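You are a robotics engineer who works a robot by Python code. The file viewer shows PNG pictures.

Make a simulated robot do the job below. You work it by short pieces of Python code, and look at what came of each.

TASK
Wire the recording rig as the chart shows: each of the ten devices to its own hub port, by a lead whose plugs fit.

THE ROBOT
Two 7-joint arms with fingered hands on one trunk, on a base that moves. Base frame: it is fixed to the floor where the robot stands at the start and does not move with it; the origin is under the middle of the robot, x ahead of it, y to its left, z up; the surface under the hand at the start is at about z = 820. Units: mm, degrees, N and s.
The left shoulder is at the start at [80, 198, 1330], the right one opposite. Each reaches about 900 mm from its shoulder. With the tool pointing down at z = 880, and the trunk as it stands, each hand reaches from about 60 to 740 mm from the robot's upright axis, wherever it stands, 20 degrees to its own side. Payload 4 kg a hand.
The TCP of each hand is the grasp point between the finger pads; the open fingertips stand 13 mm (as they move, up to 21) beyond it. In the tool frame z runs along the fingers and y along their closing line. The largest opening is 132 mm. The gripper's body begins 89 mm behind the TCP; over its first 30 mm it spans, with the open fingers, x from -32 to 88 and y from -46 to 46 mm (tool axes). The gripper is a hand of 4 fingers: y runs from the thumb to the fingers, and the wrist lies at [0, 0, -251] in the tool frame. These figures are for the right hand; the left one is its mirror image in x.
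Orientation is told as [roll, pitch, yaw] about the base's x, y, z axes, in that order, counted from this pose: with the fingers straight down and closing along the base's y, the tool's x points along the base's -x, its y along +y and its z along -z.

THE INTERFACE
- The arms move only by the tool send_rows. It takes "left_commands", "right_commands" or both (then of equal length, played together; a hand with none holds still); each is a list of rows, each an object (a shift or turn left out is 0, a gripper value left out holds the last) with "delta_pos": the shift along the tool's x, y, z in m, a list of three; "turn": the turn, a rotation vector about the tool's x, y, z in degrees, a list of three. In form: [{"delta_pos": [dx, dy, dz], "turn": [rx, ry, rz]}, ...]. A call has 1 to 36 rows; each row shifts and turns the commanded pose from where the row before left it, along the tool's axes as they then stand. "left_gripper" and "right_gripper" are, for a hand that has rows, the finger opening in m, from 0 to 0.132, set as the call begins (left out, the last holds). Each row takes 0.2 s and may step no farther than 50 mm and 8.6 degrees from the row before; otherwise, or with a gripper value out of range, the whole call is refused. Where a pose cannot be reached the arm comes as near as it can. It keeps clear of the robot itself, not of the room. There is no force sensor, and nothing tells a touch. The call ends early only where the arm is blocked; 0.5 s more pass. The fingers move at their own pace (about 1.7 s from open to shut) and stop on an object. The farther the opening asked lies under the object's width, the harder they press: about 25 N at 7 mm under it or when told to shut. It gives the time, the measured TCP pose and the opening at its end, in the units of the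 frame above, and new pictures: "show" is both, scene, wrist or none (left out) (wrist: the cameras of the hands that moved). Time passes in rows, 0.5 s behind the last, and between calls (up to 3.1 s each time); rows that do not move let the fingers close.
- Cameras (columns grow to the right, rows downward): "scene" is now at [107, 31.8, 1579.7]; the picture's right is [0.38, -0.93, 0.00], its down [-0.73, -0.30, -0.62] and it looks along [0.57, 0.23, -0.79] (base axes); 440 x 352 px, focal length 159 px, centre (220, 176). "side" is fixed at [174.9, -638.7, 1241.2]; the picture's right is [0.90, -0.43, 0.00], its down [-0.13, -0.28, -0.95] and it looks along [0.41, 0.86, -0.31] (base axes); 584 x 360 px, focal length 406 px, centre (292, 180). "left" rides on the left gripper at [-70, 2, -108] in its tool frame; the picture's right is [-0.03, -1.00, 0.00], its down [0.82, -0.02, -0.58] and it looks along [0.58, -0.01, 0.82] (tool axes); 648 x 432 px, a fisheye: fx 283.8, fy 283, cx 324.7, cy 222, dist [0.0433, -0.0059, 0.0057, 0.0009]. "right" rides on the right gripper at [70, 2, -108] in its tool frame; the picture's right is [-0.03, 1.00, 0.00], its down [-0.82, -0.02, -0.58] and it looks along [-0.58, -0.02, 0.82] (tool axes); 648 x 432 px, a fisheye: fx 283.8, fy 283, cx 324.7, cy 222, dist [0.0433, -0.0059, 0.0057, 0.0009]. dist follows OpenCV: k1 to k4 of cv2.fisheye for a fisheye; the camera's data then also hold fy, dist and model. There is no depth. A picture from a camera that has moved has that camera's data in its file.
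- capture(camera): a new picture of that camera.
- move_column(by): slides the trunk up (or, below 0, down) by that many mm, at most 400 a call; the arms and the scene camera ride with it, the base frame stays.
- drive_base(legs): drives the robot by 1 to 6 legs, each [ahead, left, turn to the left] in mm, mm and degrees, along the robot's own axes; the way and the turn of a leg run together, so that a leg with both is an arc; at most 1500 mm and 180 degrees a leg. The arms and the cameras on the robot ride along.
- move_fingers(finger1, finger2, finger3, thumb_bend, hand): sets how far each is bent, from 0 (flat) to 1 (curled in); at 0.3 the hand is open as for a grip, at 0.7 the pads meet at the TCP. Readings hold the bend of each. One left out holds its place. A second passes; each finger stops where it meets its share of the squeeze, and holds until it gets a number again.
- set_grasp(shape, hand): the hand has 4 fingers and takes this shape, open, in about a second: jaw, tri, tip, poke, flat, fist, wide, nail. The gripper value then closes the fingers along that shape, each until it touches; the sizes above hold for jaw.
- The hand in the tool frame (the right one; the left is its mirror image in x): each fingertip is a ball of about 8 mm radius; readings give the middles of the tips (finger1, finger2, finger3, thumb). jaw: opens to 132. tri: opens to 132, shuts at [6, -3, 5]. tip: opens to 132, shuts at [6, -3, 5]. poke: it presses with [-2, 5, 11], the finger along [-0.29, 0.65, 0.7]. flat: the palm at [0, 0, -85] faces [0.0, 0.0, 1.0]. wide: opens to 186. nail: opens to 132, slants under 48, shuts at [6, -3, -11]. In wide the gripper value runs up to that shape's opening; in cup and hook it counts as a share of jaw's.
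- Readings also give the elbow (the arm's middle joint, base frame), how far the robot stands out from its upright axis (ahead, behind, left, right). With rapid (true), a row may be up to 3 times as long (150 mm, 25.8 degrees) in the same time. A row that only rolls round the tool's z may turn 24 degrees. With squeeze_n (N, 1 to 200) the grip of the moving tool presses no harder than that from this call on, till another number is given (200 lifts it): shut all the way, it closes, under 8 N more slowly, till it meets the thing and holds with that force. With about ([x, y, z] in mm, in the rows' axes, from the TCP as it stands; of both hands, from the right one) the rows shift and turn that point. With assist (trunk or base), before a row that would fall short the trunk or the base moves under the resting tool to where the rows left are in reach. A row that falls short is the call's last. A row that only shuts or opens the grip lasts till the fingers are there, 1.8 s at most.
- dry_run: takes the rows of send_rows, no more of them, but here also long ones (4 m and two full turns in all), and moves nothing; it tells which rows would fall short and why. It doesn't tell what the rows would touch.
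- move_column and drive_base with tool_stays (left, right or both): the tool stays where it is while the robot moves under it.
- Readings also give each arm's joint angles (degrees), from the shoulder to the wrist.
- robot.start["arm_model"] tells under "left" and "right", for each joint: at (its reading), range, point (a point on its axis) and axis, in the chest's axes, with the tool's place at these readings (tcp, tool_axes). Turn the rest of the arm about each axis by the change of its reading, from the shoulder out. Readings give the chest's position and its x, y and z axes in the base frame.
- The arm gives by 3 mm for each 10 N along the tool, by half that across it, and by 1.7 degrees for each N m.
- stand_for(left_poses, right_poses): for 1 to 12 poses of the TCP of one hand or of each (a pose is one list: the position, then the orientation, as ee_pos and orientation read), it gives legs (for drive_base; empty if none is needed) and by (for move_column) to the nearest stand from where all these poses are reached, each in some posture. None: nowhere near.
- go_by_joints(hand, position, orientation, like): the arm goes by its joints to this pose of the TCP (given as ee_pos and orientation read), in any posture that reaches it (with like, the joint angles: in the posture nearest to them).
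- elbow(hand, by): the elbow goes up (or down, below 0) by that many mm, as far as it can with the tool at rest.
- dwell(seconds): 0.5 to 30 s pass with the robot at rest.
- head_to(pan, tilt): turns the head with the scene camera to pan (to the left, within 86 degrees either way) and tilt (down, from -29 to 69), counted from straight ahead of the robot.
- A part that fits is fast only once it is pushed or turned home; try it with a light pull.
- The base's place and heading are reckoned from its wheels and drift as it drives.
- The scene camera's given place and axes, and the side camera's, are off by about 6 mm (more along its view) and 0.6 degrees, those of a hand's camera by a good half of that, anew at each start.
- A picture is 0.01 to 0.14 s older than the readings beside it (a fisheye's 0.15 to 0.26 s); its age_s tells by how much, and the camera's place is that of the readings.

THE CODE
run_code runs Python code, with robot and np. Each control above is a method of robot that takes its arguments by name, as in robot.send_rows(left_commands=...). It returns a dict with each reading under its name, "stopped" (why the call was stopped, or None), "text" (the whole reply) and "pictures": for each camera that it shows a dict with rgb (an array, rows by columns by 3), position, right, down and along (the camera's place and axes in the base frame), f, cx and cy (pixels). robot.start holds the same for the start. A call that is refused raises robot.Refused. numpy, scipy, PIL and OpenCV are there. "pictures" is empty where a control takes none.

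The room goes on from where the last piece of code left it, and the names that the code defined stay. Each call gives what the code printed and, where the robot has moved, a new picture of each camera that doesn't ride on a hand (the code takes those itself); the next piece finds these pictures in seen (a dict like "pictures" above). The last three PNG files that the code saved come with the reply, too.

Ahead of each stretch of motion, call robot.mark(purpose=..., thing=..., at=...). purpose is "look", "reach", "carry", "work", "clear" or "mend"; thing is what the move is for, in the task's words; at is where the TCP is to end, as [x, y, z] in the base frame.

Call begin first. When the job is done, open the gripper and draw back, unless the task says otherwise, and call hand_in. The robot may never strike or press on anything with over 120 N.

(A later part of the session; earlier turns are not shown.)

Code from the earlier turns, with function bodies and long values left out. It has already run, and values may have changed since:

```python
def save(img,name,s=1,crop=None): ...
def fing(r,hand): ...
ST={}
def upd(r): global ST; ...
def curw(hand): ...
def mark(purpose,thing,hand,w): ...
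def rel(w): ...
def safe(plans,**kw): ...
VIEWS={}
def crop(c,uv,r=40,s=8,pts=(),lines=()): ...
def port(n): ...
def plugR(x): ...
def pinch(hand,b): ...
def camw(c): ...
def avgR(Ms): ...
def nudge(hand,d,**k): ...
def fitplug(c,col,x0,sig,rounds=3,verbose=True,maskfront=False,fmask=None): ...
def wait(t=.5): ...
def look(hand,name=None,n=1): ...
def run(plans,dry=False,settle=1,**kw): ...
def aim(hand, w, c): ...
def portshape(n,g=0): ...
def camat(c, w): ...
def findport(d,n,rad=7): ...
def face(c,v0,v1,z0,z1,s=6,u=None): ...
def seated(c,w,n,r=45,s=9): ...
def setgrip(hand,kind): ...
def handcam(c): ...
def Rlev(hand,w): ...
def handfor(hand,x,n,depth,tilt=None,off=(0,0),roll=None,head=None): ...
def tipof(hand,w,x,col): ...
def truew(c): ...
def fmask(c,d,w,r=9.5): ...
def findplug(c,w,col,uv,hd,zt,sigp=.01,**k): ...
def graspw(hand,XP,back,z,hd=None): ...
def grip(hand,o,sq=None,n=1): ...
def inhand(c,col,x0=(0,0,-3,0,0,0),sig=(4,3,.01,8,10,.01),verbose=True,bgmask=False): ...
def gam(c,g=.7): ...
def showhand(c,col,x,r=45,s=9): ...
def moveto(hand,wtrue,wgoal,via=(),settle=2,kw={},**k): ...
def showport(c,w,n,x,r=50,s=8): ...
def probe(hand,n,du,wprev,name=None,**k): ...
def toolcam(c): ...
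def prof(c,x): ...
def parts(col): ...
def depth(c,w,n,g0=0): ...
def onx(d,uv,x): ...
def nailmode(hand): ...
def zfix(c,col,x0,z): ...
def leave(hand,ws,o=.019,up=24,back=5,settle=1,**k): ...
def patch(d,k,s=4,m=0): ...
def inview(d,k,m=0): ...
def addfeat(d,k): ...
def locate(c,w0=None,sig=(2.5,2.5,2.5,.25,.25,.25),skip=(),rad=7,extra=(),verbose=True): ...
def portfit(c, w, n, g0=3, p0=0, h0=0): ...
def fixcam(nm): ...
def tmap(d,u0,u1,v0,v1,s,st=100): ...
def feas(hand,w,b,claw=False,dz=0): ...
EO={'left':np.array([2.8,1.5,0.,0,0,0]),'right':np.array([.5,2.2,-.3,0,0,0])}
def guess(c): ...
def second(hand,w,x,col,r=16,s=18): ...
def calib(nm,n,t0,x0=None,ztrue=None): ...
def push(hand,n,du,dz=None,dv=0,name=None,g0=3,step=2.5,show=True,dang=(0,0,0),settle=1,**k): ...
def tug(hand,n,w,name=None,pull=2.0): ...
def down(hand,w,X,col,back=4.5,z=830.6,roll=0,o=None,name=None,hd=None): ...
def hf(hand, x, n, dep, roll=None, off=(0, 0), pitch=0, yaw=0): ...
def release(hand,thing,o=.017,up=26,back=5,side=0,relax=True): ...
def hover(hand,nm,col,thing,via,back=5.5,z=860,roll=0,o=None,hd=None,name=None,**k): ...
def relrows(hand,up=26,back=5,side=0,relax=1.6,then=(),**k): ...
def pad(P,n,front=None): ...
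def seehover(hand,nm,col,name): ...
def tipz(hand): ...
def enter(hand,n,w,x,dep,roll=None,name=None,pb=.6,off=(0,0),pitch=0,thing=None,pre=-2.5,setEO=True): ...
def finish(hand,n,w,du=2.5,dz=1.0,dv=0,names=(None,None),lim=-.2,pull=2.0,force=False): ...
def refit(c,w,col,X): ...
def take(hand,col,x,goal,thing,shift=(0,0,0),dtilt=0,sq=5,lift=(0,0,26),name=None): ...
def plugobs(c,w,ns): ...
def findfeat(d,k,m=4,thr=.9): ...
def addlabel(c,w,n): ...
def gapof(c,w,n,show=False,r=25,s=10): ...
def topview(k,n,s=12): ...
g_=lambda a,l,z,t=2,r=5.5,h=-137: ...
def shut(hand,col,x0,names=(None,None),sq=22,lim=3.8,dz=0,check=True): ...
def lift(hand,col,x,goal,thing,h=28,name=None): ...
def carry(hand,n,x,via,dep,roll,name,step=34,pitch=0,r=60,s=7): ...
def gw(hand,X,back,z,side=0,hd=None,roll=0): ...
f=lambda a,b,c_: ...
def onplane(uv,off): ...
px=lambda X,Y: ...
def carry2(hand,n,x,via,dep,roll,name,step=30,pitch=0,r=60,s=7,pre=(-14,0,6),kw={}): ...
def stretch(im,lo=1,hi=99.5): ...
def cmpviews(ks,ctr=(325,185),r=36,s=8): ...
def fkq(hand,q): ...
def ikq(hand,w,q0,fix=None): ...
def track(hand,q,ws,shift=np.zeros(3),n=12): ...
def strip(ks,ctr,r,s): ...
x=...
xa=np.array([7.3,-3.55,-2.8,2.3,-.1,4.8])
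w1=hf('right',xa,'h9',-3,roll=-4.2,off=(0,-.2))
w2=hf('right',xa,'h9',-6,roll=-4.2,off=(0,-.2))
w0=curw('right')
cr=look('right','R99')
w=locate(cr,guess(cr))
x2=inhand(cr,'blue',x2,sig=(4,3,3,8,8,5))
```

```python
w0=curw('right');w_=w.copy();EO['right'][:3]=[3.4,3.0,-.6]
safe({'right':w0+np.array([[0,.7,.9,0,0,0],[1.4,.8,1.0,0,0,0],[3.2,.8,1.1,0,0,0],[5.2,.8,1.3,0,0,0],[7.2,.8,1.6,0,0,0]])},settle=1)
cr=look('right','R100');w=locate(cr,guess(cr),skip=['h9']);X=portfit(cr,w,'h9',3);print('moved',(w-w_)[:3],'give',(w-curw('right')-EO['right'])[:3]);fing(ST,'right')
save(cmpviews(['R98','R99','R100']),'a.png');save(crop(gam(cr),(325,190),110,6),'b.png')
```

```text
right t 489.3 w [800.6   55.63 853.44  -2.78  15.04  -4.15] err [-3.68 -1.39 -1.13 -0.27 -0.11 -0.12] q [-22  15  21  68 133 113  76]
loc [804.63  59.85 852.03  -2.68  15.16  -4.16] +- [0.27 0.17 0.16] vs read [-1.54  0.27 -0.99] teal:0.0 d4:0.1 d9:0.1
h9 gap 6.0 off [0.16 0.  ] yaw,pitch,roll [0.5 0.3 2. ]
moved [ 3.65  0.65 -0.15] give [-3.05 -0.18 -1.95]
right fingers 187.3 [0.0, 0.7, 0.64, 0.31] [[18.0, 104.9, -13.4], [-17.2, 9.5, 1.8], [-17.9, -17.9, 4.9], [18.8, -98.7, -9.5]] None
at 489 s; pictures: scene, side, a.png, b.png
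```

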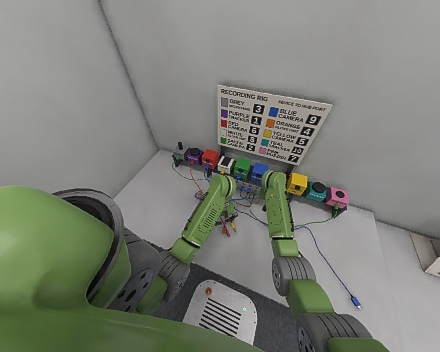

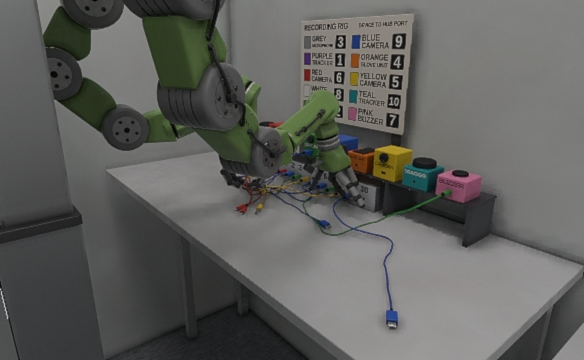

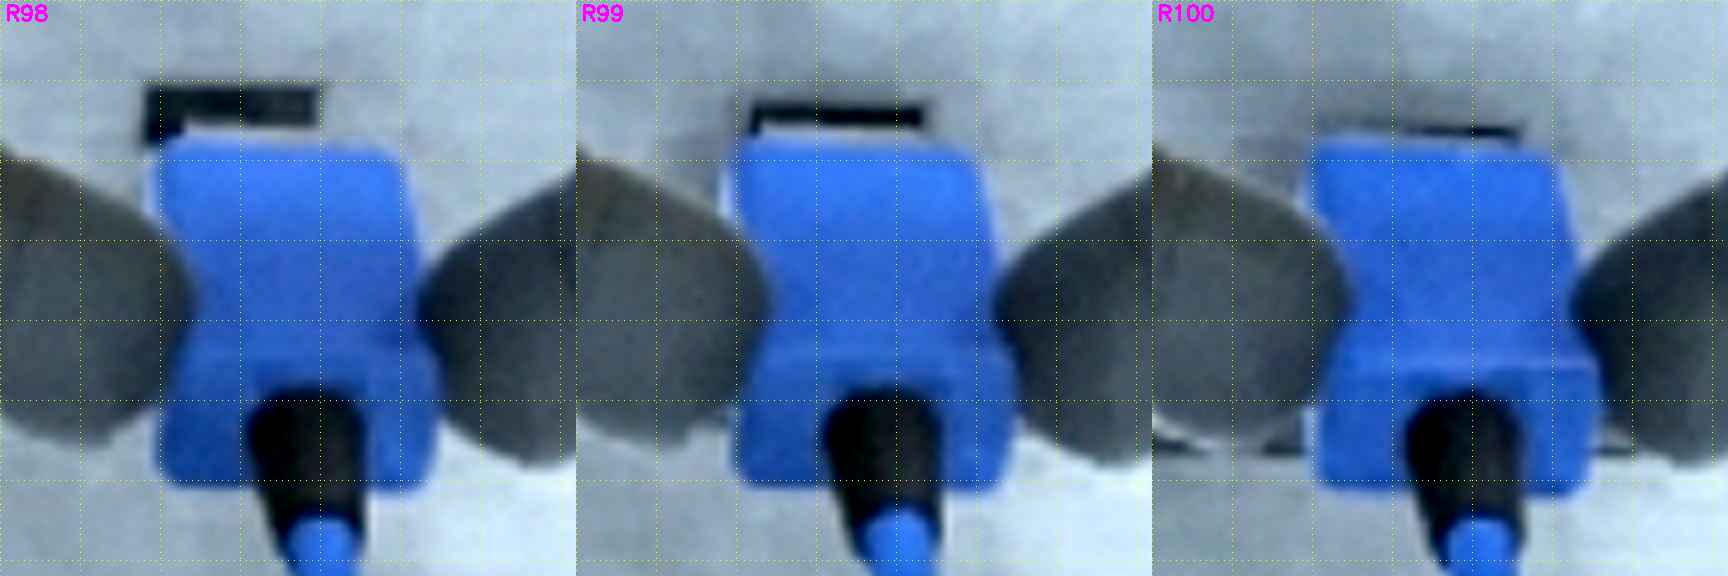

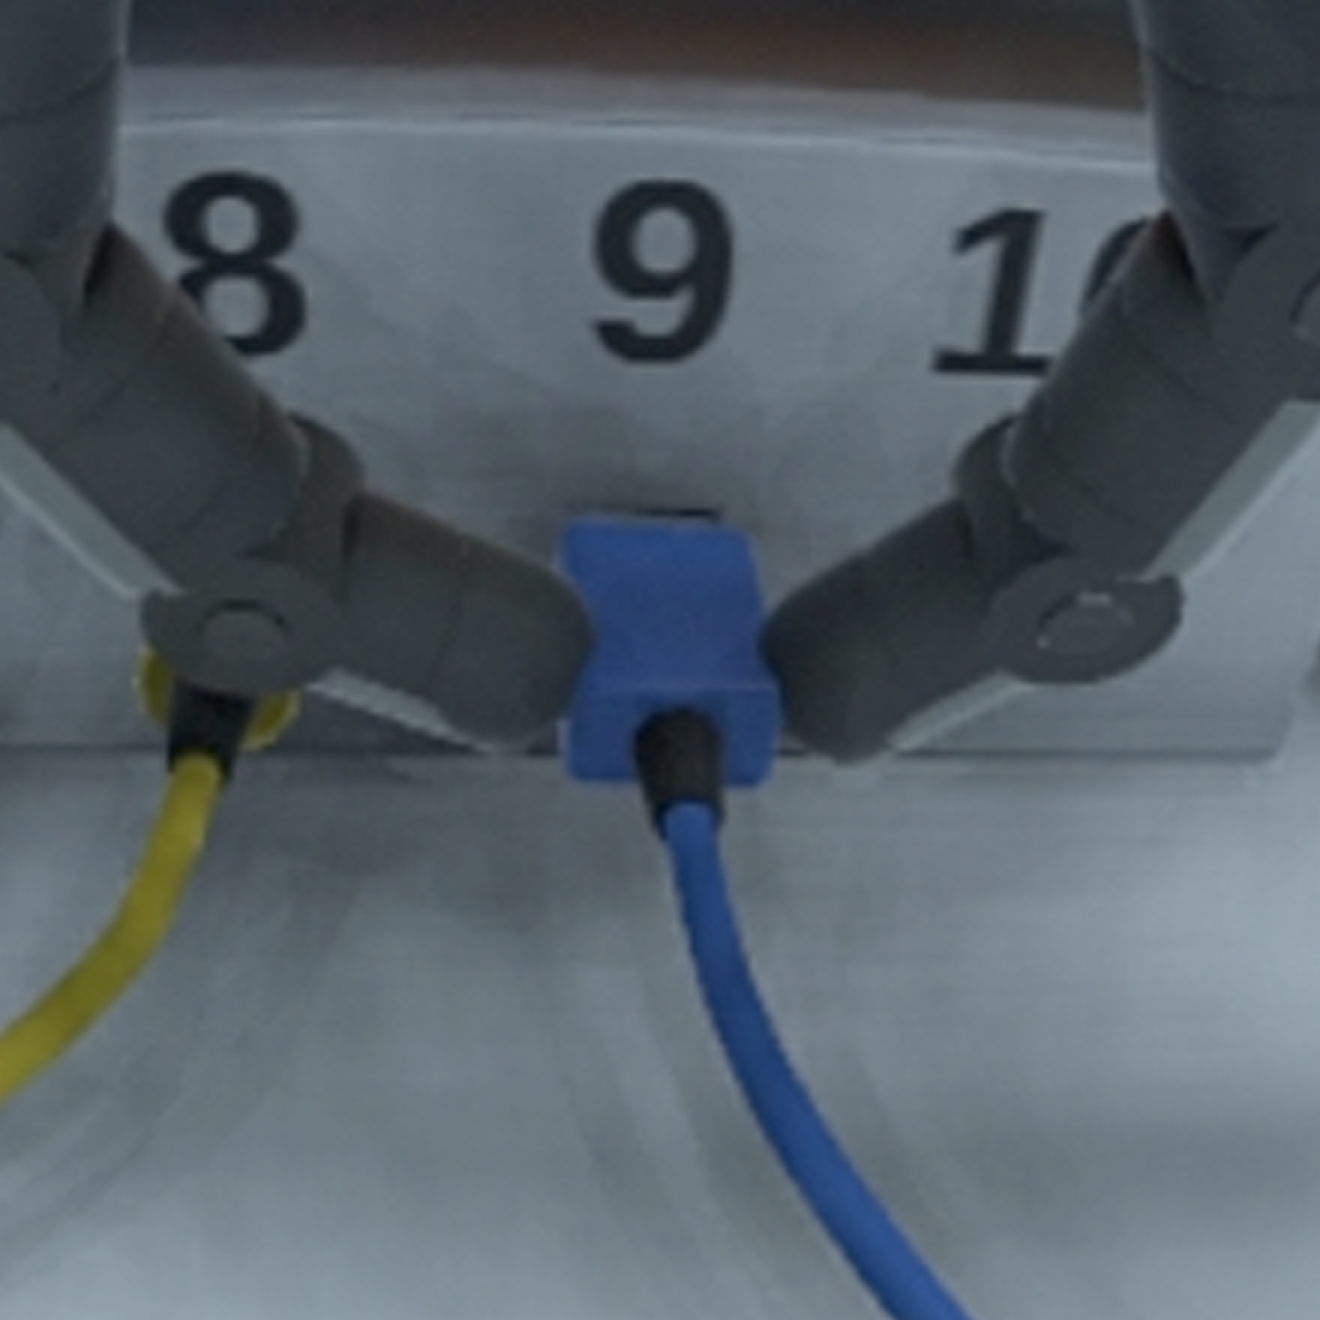

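```python
w0=curw('right');w_=w.copy()
safe({'right':w0+np.array([[0,0,1.0,0,0,-.4],[1.4,0,1.7,0,0,-.8],[3.2,0,2.1,0,0,-.8]])},settle=1)
cr=look('right','R101');w=locate(cr,guess(cr),skip=['h9']);X=portfit(cr,w,'h9',3);print('moved',(w-w_)[:3],'give',(w-curw('right')-EO['right'])[:3]);fing(ST,'right')
save(cmpviews(['R99','R100','R101']),'a.png')
```

```text
right t 490.3 w [804.11  57.35 856.48  -2.8   15.16  -4.92] err [-3.37  0.32 -0.2  -0.28  0.01 -0.09] q [-22  16  21  67 132 113  75]
loc [806.62  60.08 855.38  -2.62  15.17  -4.91] +- [0.26 0.17 0.16] vs read [-2.8   0.22 -0.75] teal:0.0 d4:0.0 d9:0.0
h9 gap 4.5 off [-0.13 -0.04] yaw,pitch,roll [ 0.3 -7.  -0.4]
moved [1.99 0.23 3.35] give [-4.26  0.06 -0.69]
right fingers 187.3 [0.0, 0.7, 0.64, 0.31] [[18.0, 104.9, -13.4], [-17.2, 9.5, 1.8], [-17.9, -17.9, 4.9], [18.8, -98.7, -9.5]] None
at 490 s; pictures: scene, side, a.png
```

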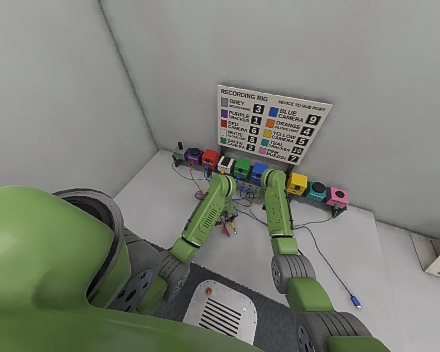

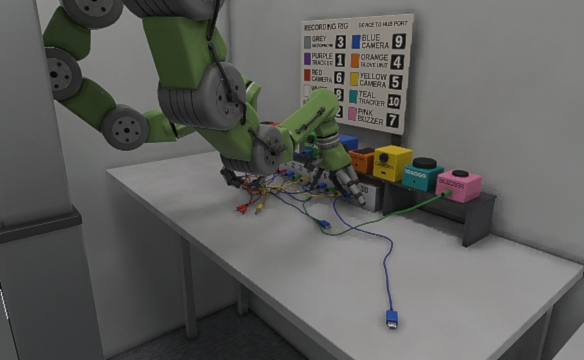

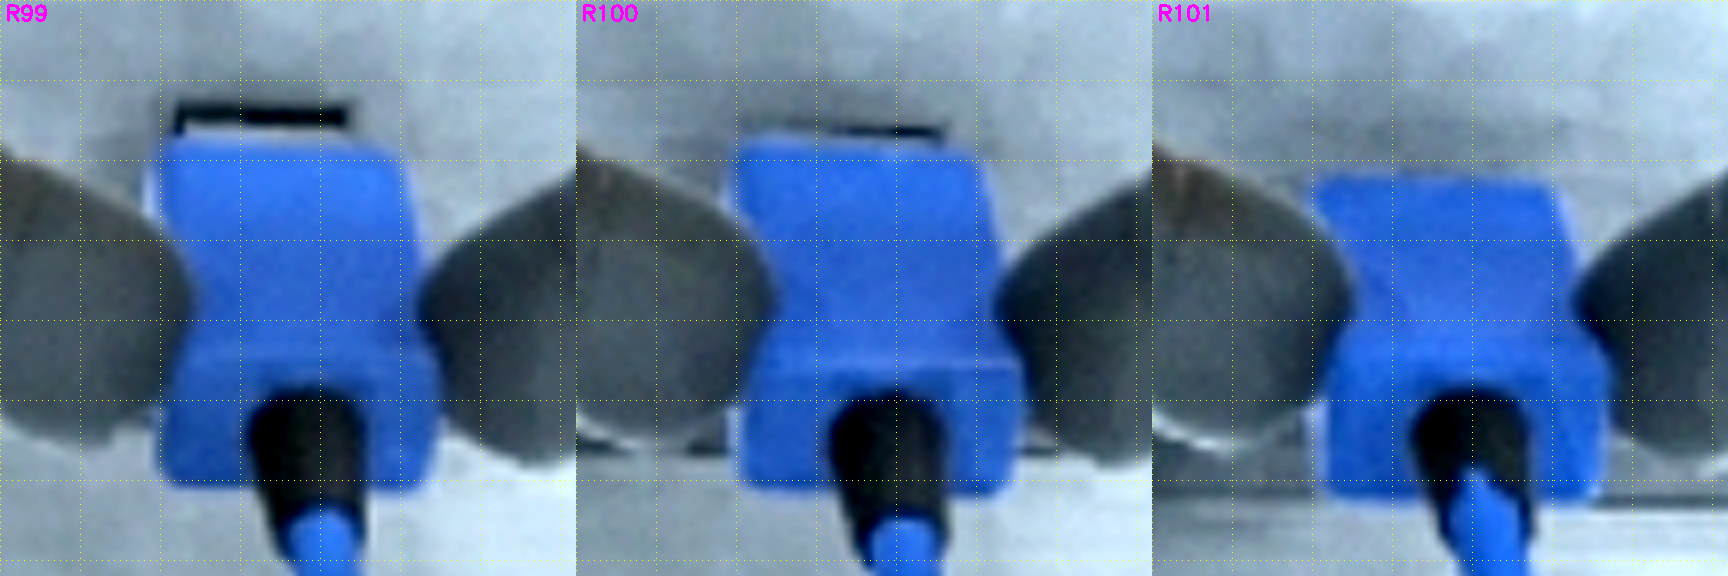

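```python
w0=curw('right');w_=w.copy()
safe({'right':w0+np.array([[0,0,-1.0,0,0,0],[.4,0,-1.8,0,0,0],[1.2,0,-1.9,0,0,0]])},settle=1)
cr=look('right','R102');w=locate(cr,guess(cr),skip=['h9']);X=portfit(cr,w,'h9',3);print('moved',(w-w_)[:3],'give',(w-curw('right')-EO['right'])[:3]);fing(ST,'right')
save(cmpviews(['R100','R101','R102']),'a.png')
```

```text
right t 491.2 w [803.82  56.59 855.08  -2.8   15.16  -4.92] err [-4.86 -0.43  0.3  -0.28  0.01 -0.09] q [-22  16  20  67 132 113  76]
loc [807.98  60.62 854.08  -2.67  15.17  -4.92] +- [0.26 0.17 0.15] vs read [-2.18  0.63 -0.13] teal:0.0 d4:0.1 d9:0.1
h9 gap 3.6 off [ 0.44 -0.02] yaw,pitch,roll [ 1.6 -3.2  1.2]
moved [ 1.36  0.54 -1.3 ] give [-4.1  0.6 -0.1]
right fingers 187.3 [0.0, 0.71, 0.64, 0.31] [[18.0, 104.9, -13.4], [-17.8, 8.3, 2.0], [-17.9, -17.9, 4.9], [18.8, -98.7, -9.5]] None
at 491 s; pictures: scene, side, a.png
```

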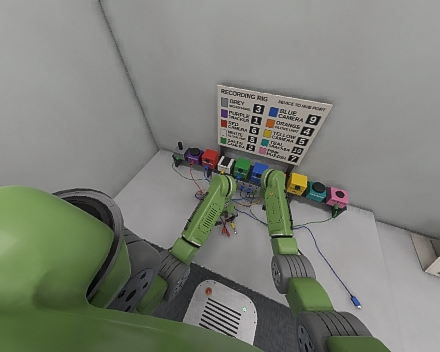

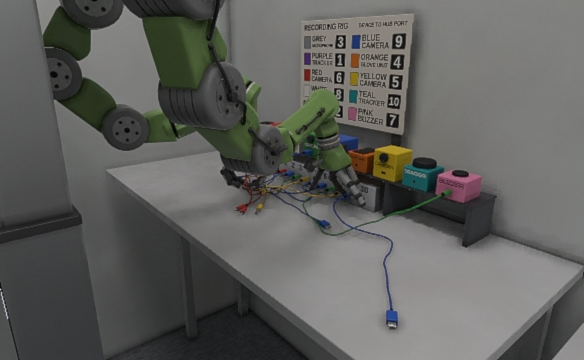

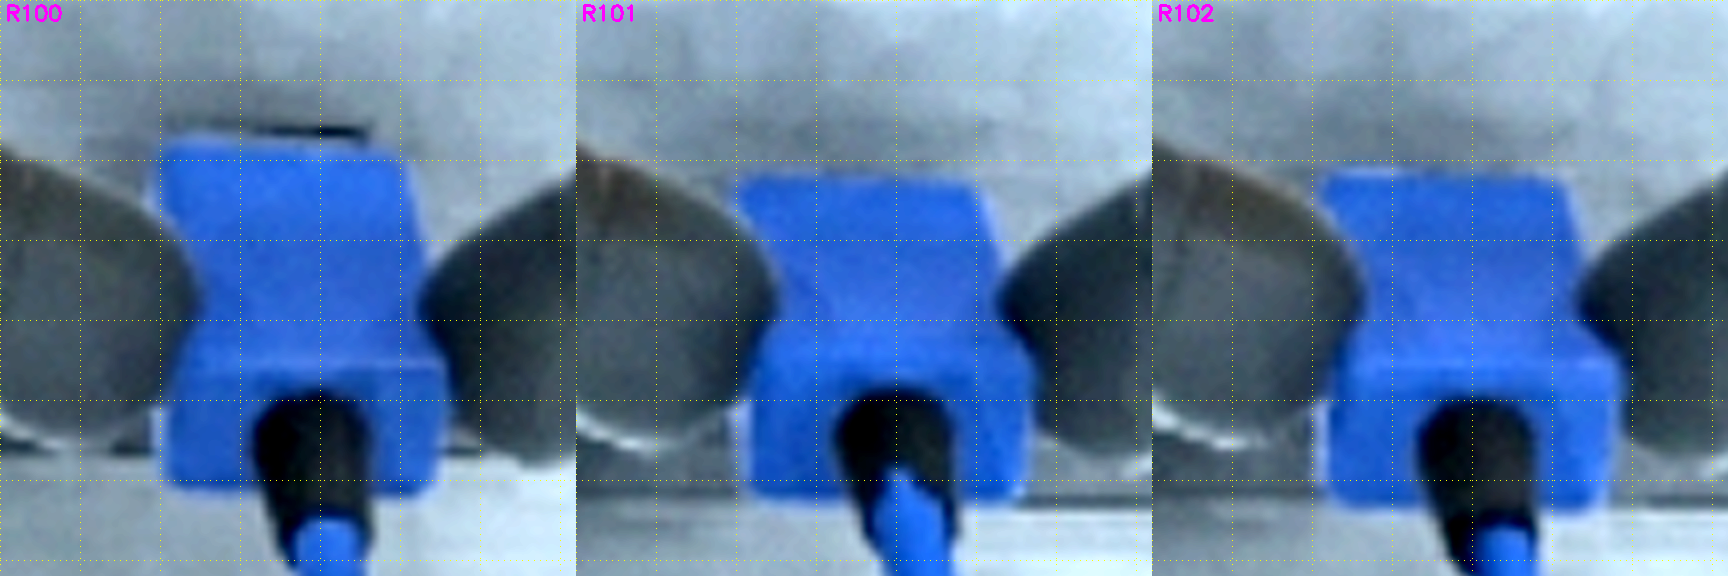

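```python
w0=curw('right')
safe({'right':w0+np.array([[-3.4,0,-.5,0,0,0]])},settle=0)
r=upd(robot.move_fingers(finger2=.665,finger3=.605,hand='right'));fing(r,'right')
w_est=curw('right')+[4.0,3.2,-.8,0,0,0]
moveto('right',w_est,[790.0,59.6,849.2,0,15,0],via=[[803,60.4,854.4,-2.3,15.1,-4.2],[793,60,852,-.8,15,-1.6]],step=6,ang=3,settle=1)
cr=look('right','R103');w=locate(cr,guess(cr),skip=['h9']);X=portfit(cr,w,'h9',3);print('e',(w-curw('right'))[:3]);fing(ST,'right')
save(crop(gam(cr),(325,190),110,6),'b.png')
```

```text
right t 491.7 w [803.96  58.   854.01  -2.8   15.26  -4.92] err [-1.32  0.98 -0.26 -0.29  0.11 -0.09] q [-22  16  20  68 132 113  76]
right fingers 187.3 [0.0, 0.67, 0.6, 0.3] [[18.0, 104.9, -13.4], [-18.0, 13.4, 4.0], [-17.6, -24.3, 5.0], [18.8, -98.7, -9.5]] None
right t 494.5 w [786.58  56.25 849.8   -0.31  14.9   -0.19] err [ 0.58 -0.15 -0.2  -0.31 -0.1  -0.19] q [-20  10  22  74 138 112  73]
loc [789.33  60.28 849.82  -0.15  14.99  -0.18] +- [0.68 0.15 0.32] vs read [-0.37  0.76  0.49] d3:0.1 d4:0.1 d8:0.1 d9:0.1
h9 gap 2.7 off [-0.94 -0.29] yaw,pitch,roll [ 8.  -1.7 -1.9]
e [ 3.33  3.88 -0.18]
right fingers 187.3 [0.0, 0.66, 0.6, 0.3] [[18.0, 104.9, -13.4], [-18.1, 13.7, 5.5], [-17.6, -24.3, 5.0], [18.8, -98.7, -9.5]] None
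at 495 s; pictures: scene, side, b.png
```

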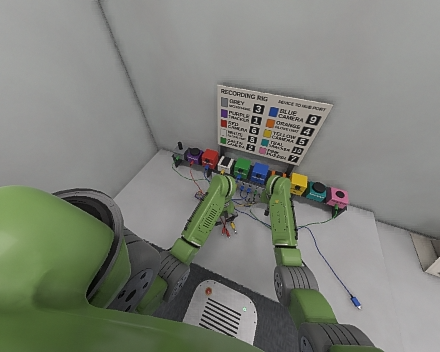

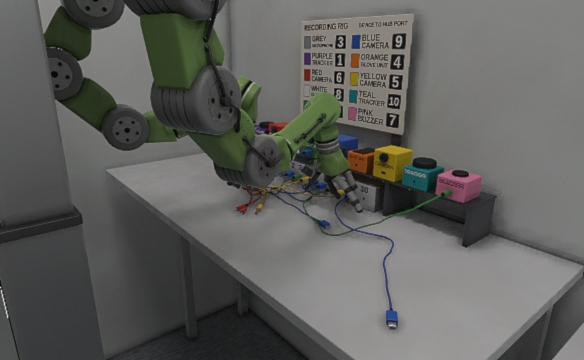

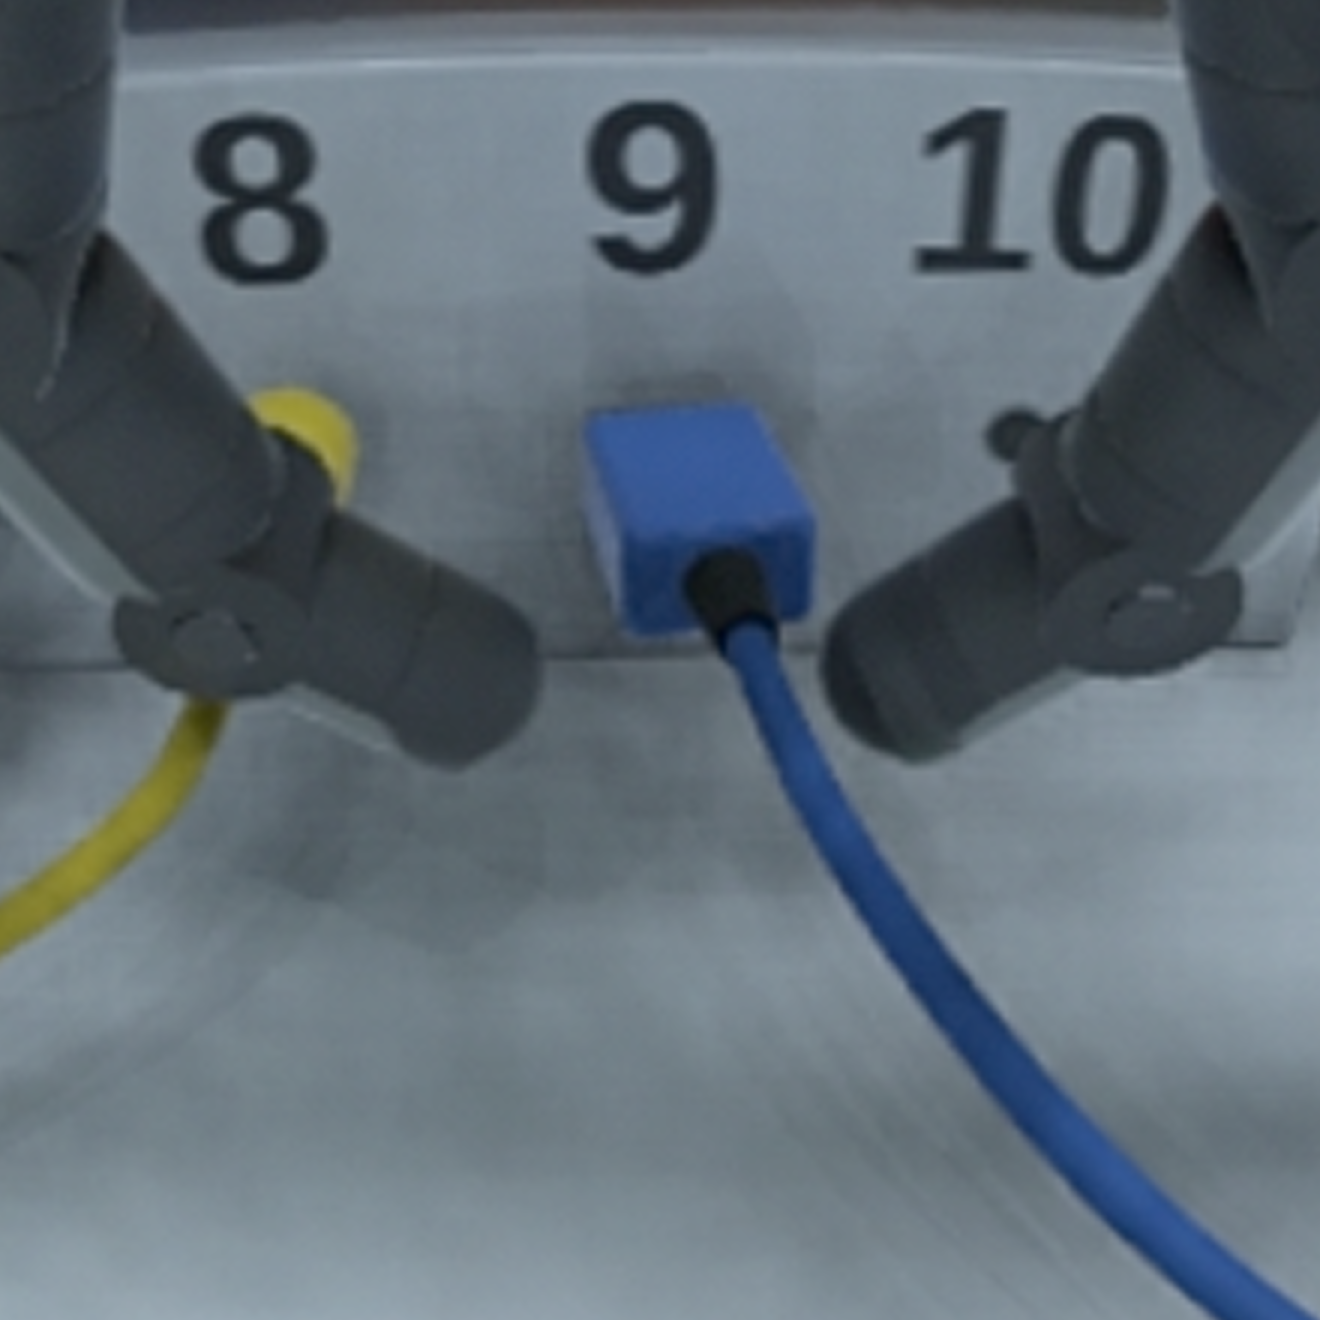

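```python
safe({'right':curw('right')+np.array([[1.6,-5.0,-1.5,0,0,0]])},settle=0)
pinch('right',.74)
cr=look('right','R104');w=locate(cr,guess(cr),skip=['h9']);X=portfit(cr,w,'h9',3,h0=5);print('e',(w-curw('right'))[:3])
save(crop(gam(cr),(325,190),110,6),'b.png')
tv=ST['right_fingertips'];cen=w[1]+(tv[1][1]+tv[2][1])/2;print('finger centre v',cen,'port',port('h9'))
```

```text
right t 495.1 w [787.52  50.78 847.5   -0.31  14.9   -0.19] err [-0.08 -0.62 -1.   -0.31 -0.1  -0.19] q [-19  10  22  74 138 112  72]
right fingers 187.3 [0.0, 0.73, 0.67, 0.31] [[18.0, 104.9, -13.4], [-18.2, 3.1, 2.5], [-17.9, -12.8, 5.4], [18.8, -98.7, -9.5]] None
loc [790.9   55.33 847.9   -0.11  14.99  -0.15] +- [0.8  0.2  0.36] vs read [-0.23  0.72  0.6 ] d3:0.0 d4:0.0 d9:0.0
h9 gap 3.3 off [-0.64 -0.02] yaw,pitch,roll [ 7.7 -3.   0.1]
e [ 3.3   3.93 -0.6 ]
finger centre v 50.4808353014112 port [828.72  55.76 850.76]
at 496 s; pictures: scene, side, b.png
```

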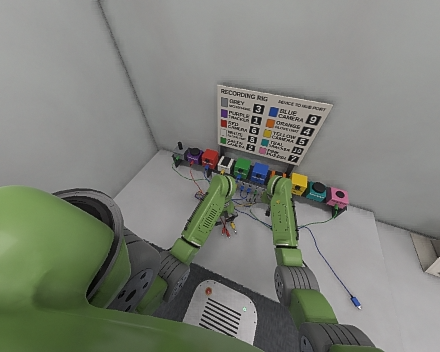

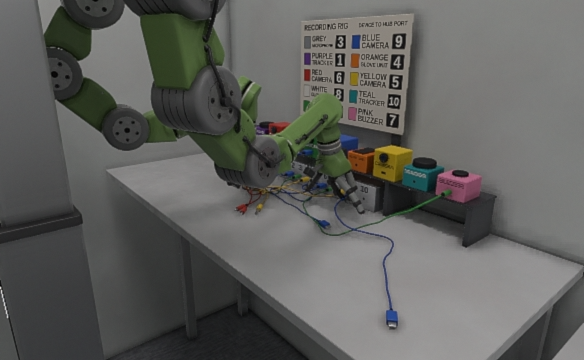

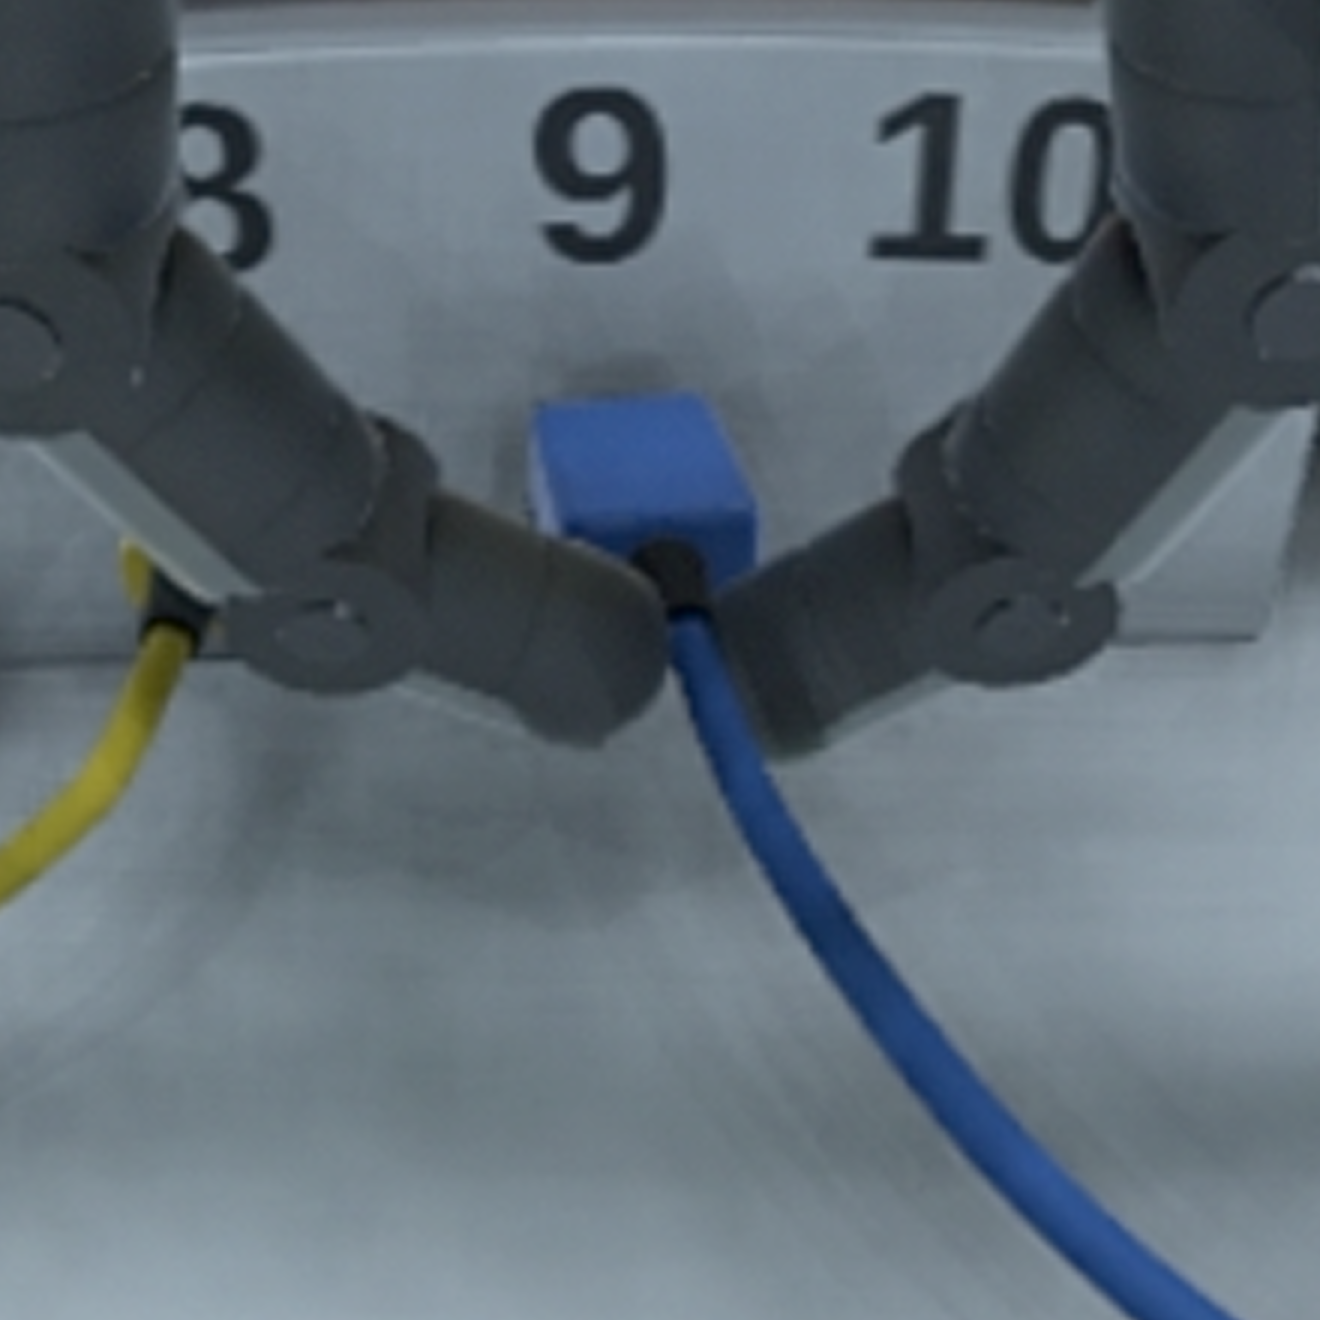

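```python
EO['right'][:3]=(w-curw('right'))[:3]
w0=curw('right');w_=w.copy()
safe({'right':w0+np.array([[.5,2.6,-.4,0,0,0],[1.8,5.0,-.8,0,0,0],[4.2,5.7,-.6,0,0,0],[7.2,5.7,0,0,0,0],[10.2,5.7,.5,0,0,0]])},settle=1)
cr=look('right','R105');w=locate(cr,guess(cr),skip=['h9']);X=portfit(cr,w,'h9',0);print('moved',(w-w_)[:3],'give',(w-curw('right')-EO['right'])[:3]);fing(ST,'right')
save(crop(gam(cr),(325,190),110,6),'b.png');save(np.hstack([topview(k,'h9') for k in ['R103','R104','R105']]),'a.png')
```

```text
right t 498.0 w [790.81  55.84 847.06  -0.34  14.8    0.1 ] err [-6.99 -1.26 -1.94 -0.34 -0.2   0.1 ] q [-20  12  21  72 139 111  73]
loc [794.58  60.35 846.47  -0.11  14.91  -0.01] +- [0.79 0.2  0.35] vs read [-3.12 -0.21 -0.65] d4:0.1 d9:0.0 d3:0.1
h9 gap 1.2 off [-0.43 -0.02] yaw,pitch,roll [ 3.7 -6.1  0.5]
moved [ 3.67  5.01 -1.42] give [-6.53 -0.69 -1.92]
right fingers 187.3 [0.0, 0.74, 0.68, 0.31] [[18.0, 104.9, -13.4], [-18.0, 2.9, 0.9], [-17.4, -12.1, 4.5], [18.8, -98.7, -9.5]] None
at 498 s; pictures: scene, side, b.png, a.png
```

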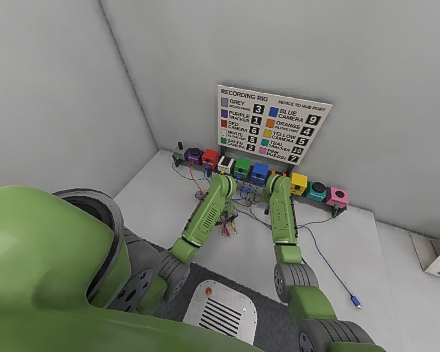

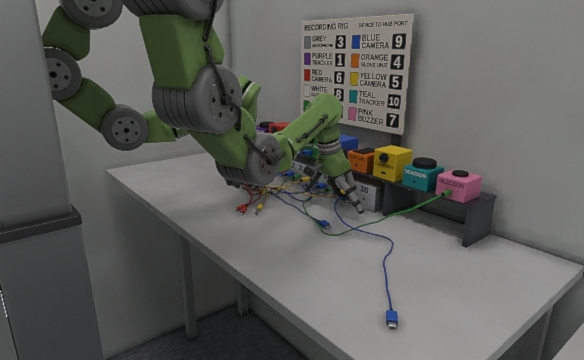

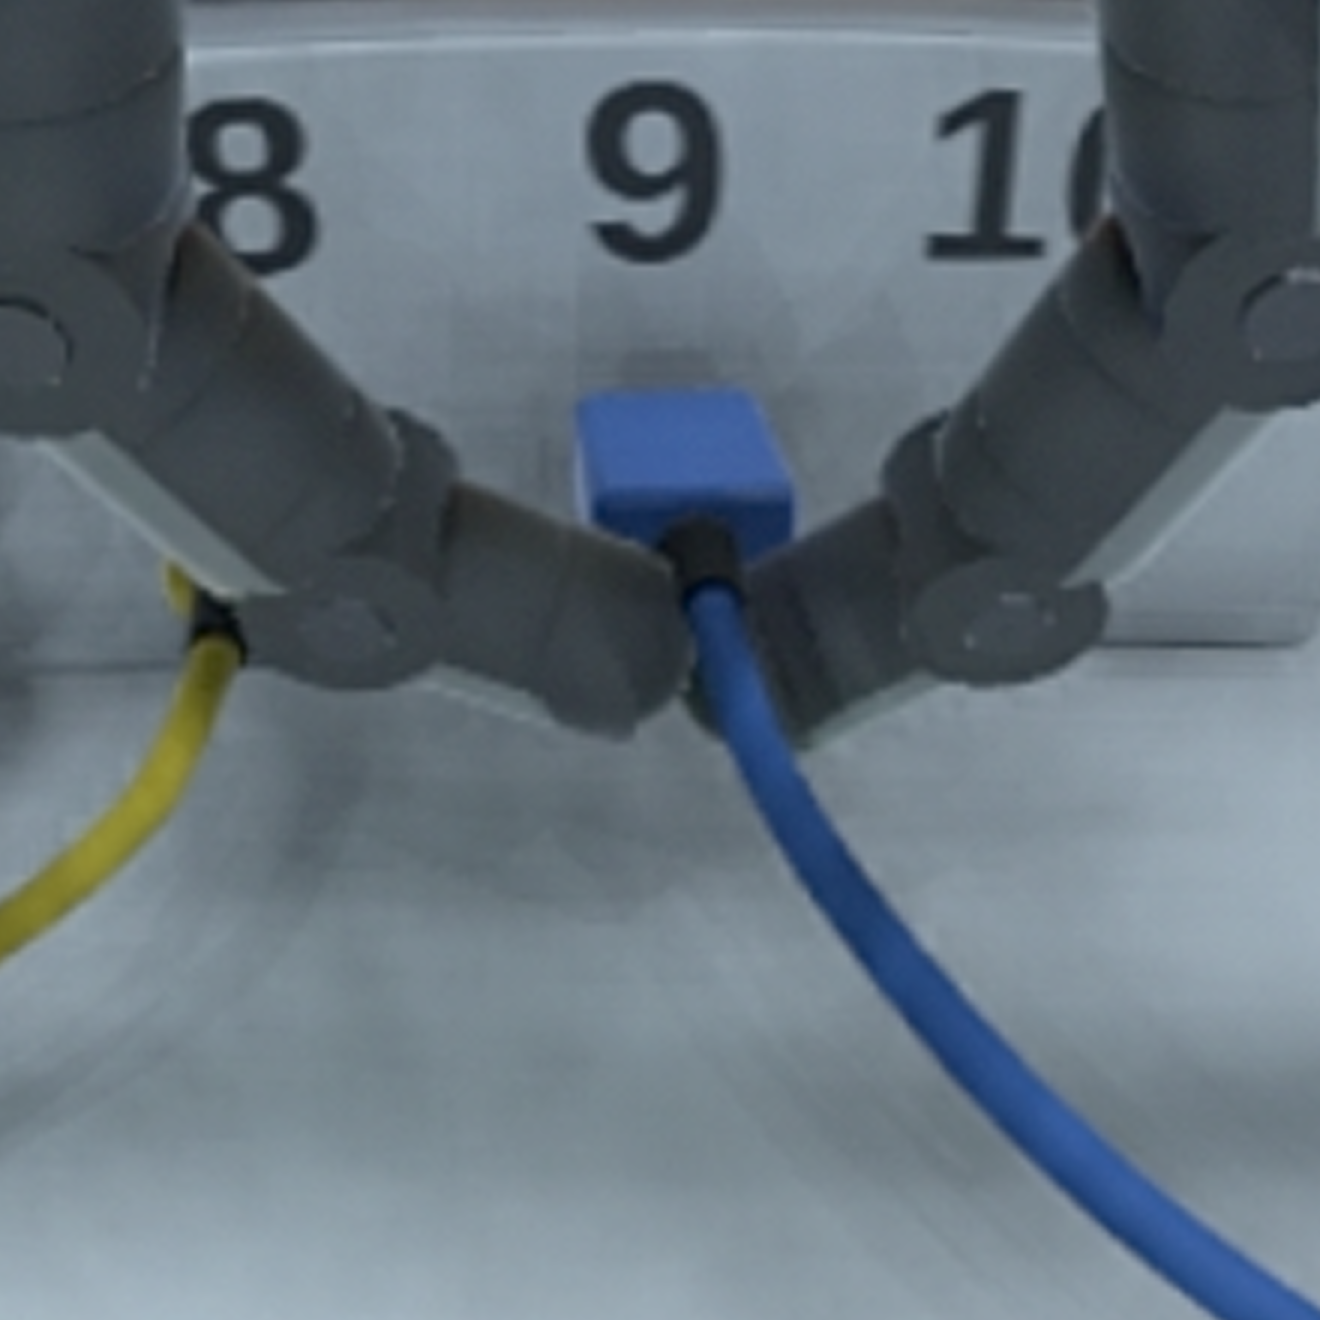

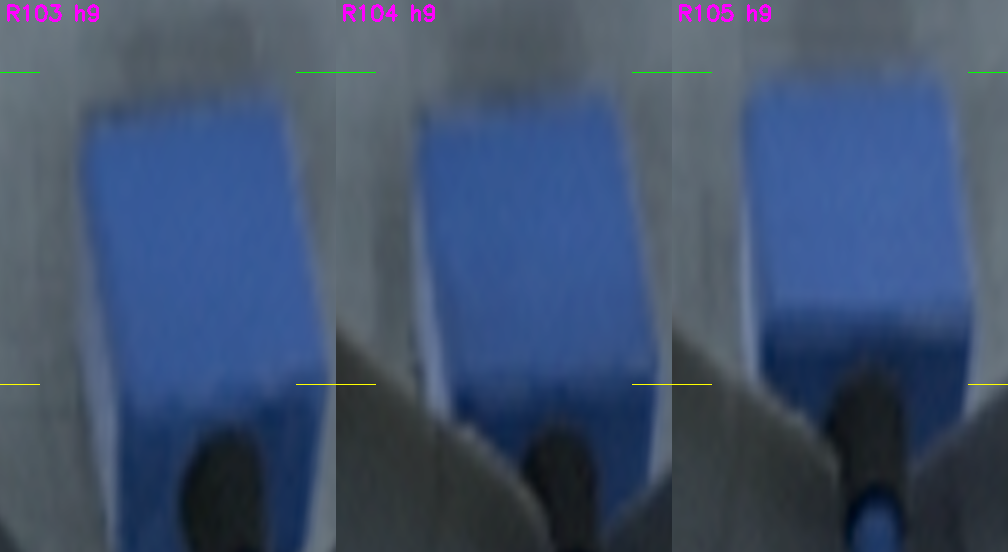

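```python
w0=curw('right')
safe({'right':w0+np.array([[-4,0,-1.0,0,0,0],[-8.5,-.8,-1.6,0,0,0]])},settle=0)
r=upd(robot.move_fingers(finger2=.685,finger3=.625,hand='right'));fing(r,'right')
safe({'right':curw('right')+np.array([[0,-1.5,3.6,0,0,0]])},settle=1)
cr=look('right','R106');w=locate(cr,guess(cr),skip=['h9']);X=portfit(cr,w,'h9',1,h0=3);print('e',(w-curw('right'))[:3]);fing(ST,'right')
save(crop(gam(cr),(325,190),110,6),'b.png')
print('sleeve',X[:3]-plugR(X)[:,0]*20)
```

```text
right t 500.4 w [789.78  56.32 846.4   -0.26  14.9    0.  ] err [ 0.48  0.02 -1.   -0.26 -0.1   0.  ] q [-20  11  21  73 138 111  73]
right fingers 187.3 [0.0, 0.68, 0.62, 0.31] [[18.0, 104.9, -13.4], [-17.5, 11.3, 5.4], [-17.9, -21.8, 5.8], [18.8, -98.7, -9.5]] None
right t 502.6 w [788.28  53.49 850.06  -0.29  15.1   -0.1 ] err [-1.02 -1.31 -0.94 -0.29  0.1  -0.1 ] q [-20  11  22  74 138 112  73]
loc [791.91  59.15 848.49  -0.14  15.03  -0.09] +- [0.77 0.21 0.35] vs read [-0.38  0.83 -0.95] d3:0.1 d4:0.1 d9:0.0
h9 gap 2.3 off [-0.37 -0.02] yaw,pitch,roll [ 3.5 -4.1 -1. ]
e [ 2.61  4.35 -2.51]
right fingers 187.3 [0.0, 0.68, 0.62, 0.31] [[18.0, 104.9, -13.4], [-17.5, 11.3, 5.4], [-17.9, -21.8, 5.8], [18.8, -98.7, -9.5]] None
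sleeve [793.49  53.25 853.28]
at 503 s; pictures: scene, side, b.png
```

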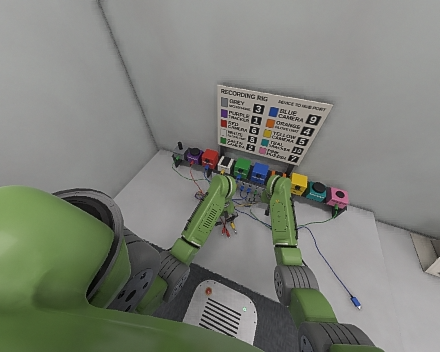

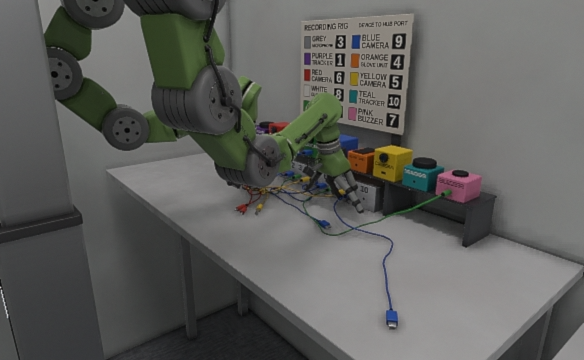

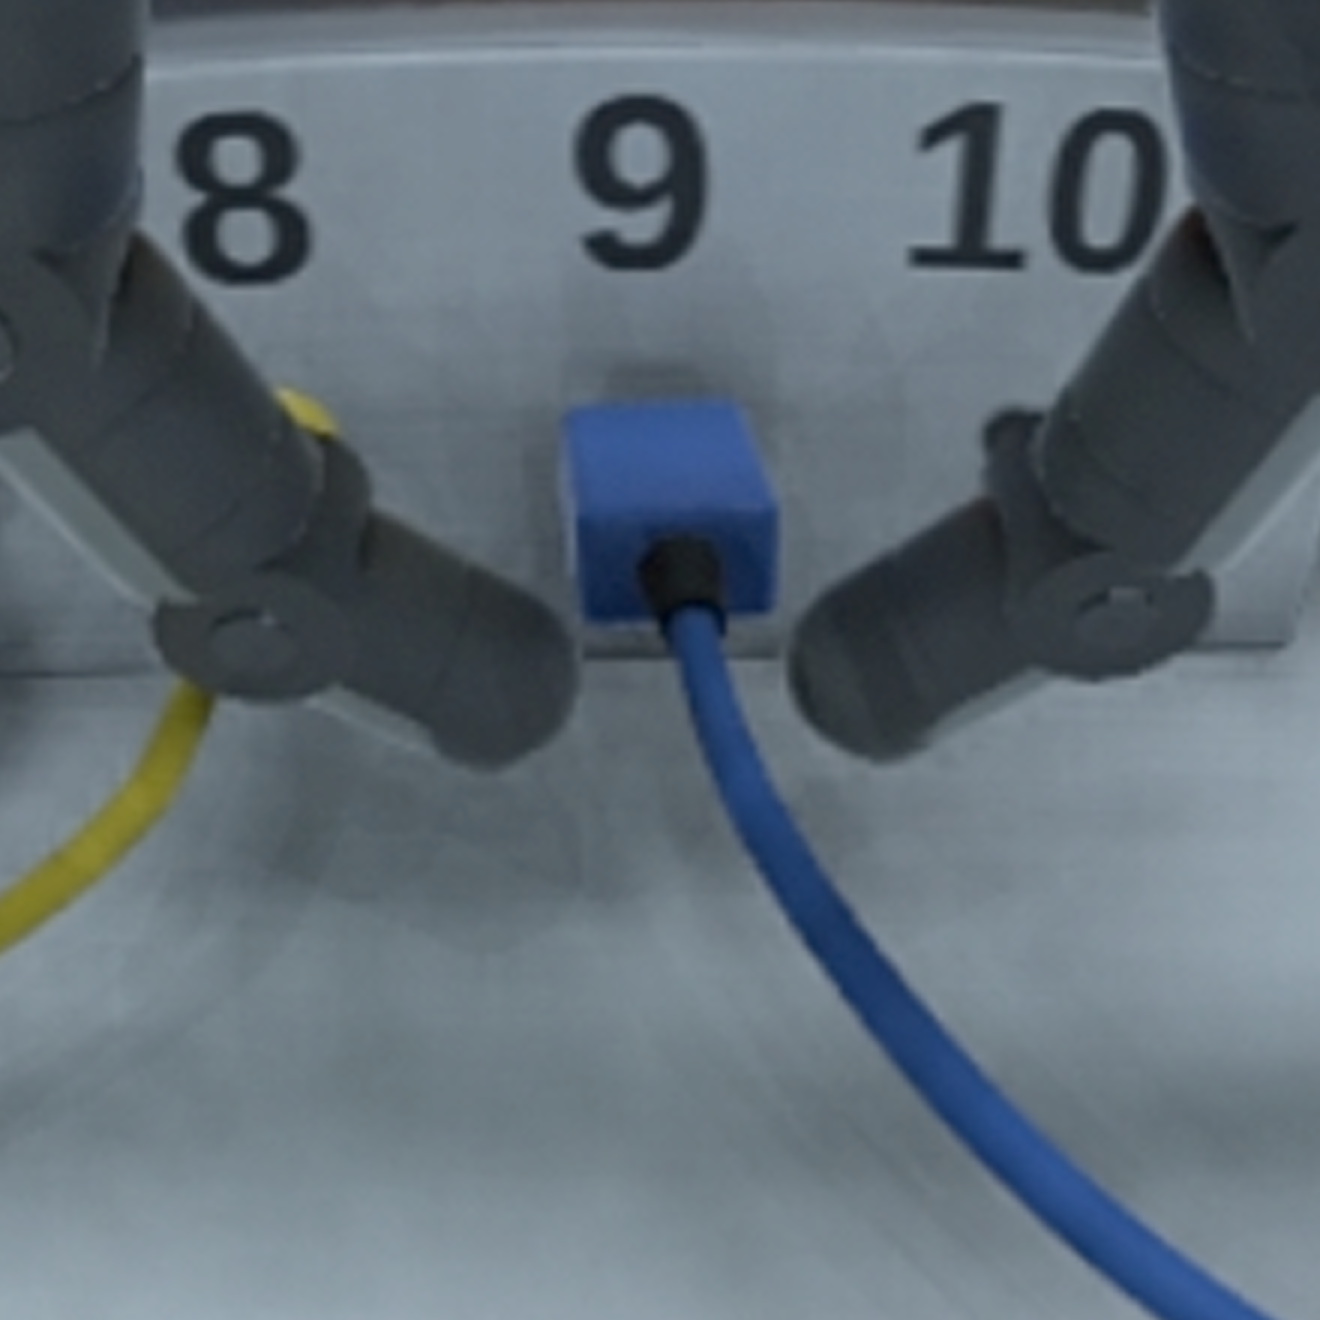

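```python
safe({'right':curw('right')+np.array([[-.3,-.6,2.6,0,0,0]])},settle=0)
pinch('right',.74)
cr=look('right','R107');w=locate(cr,guess(cr),skip=['h9']);X=portfit(cr,w,'h9',2,h0=3);print('e',(w-curw('right'))[:3])
save(np.hstack([crop(gam(VIEWS['R85']),(325,190),50,8),crop(gam(cr),(325,190),50,8)]),'b.png')
tv=ST['right_fingertips'];cen=w[1]+(tv[1][1]+tv[2][1])/2;print('finger centre v',cen,'sleeve',X[:3]-plugR(X)[:,0]*20)
```

```text
right t 503.1 w [787.83  54.21 851.56  -0.29  15.1   -0.1 ] err [-1.17  0.01 -2.04 -0.29  0.1  -0.1 ] q [-20  11  22  74 138 113  72]
right fingers 187.3 [0.0, 0.72, 0.68, 0.31] [[18.0, 104.9, -13.4], [-17.9, 4.5, 1.8], [-18.2, -12.1, 4.7], [18.8, -98.7, -9.5]] None
loc [792.05  57.73 851.22  -0.12  15.04  -0.13] +- [0.78 0.2  0.37] vs read [-0.26 -0.55 -0.56] d3:0.1 d4:0.0 d9:0.0
h9 gap 2.9 off [-0.27 -0.03] yaw,pitch,roll [ 2.9 -5.7  0.2]
e [ 3.05  3.53 -2.38]
finger centre v 53.93285004351918 sleeve [793.02  53.67 854.33]
at 504 s; pictures: scene, side, b.png
```

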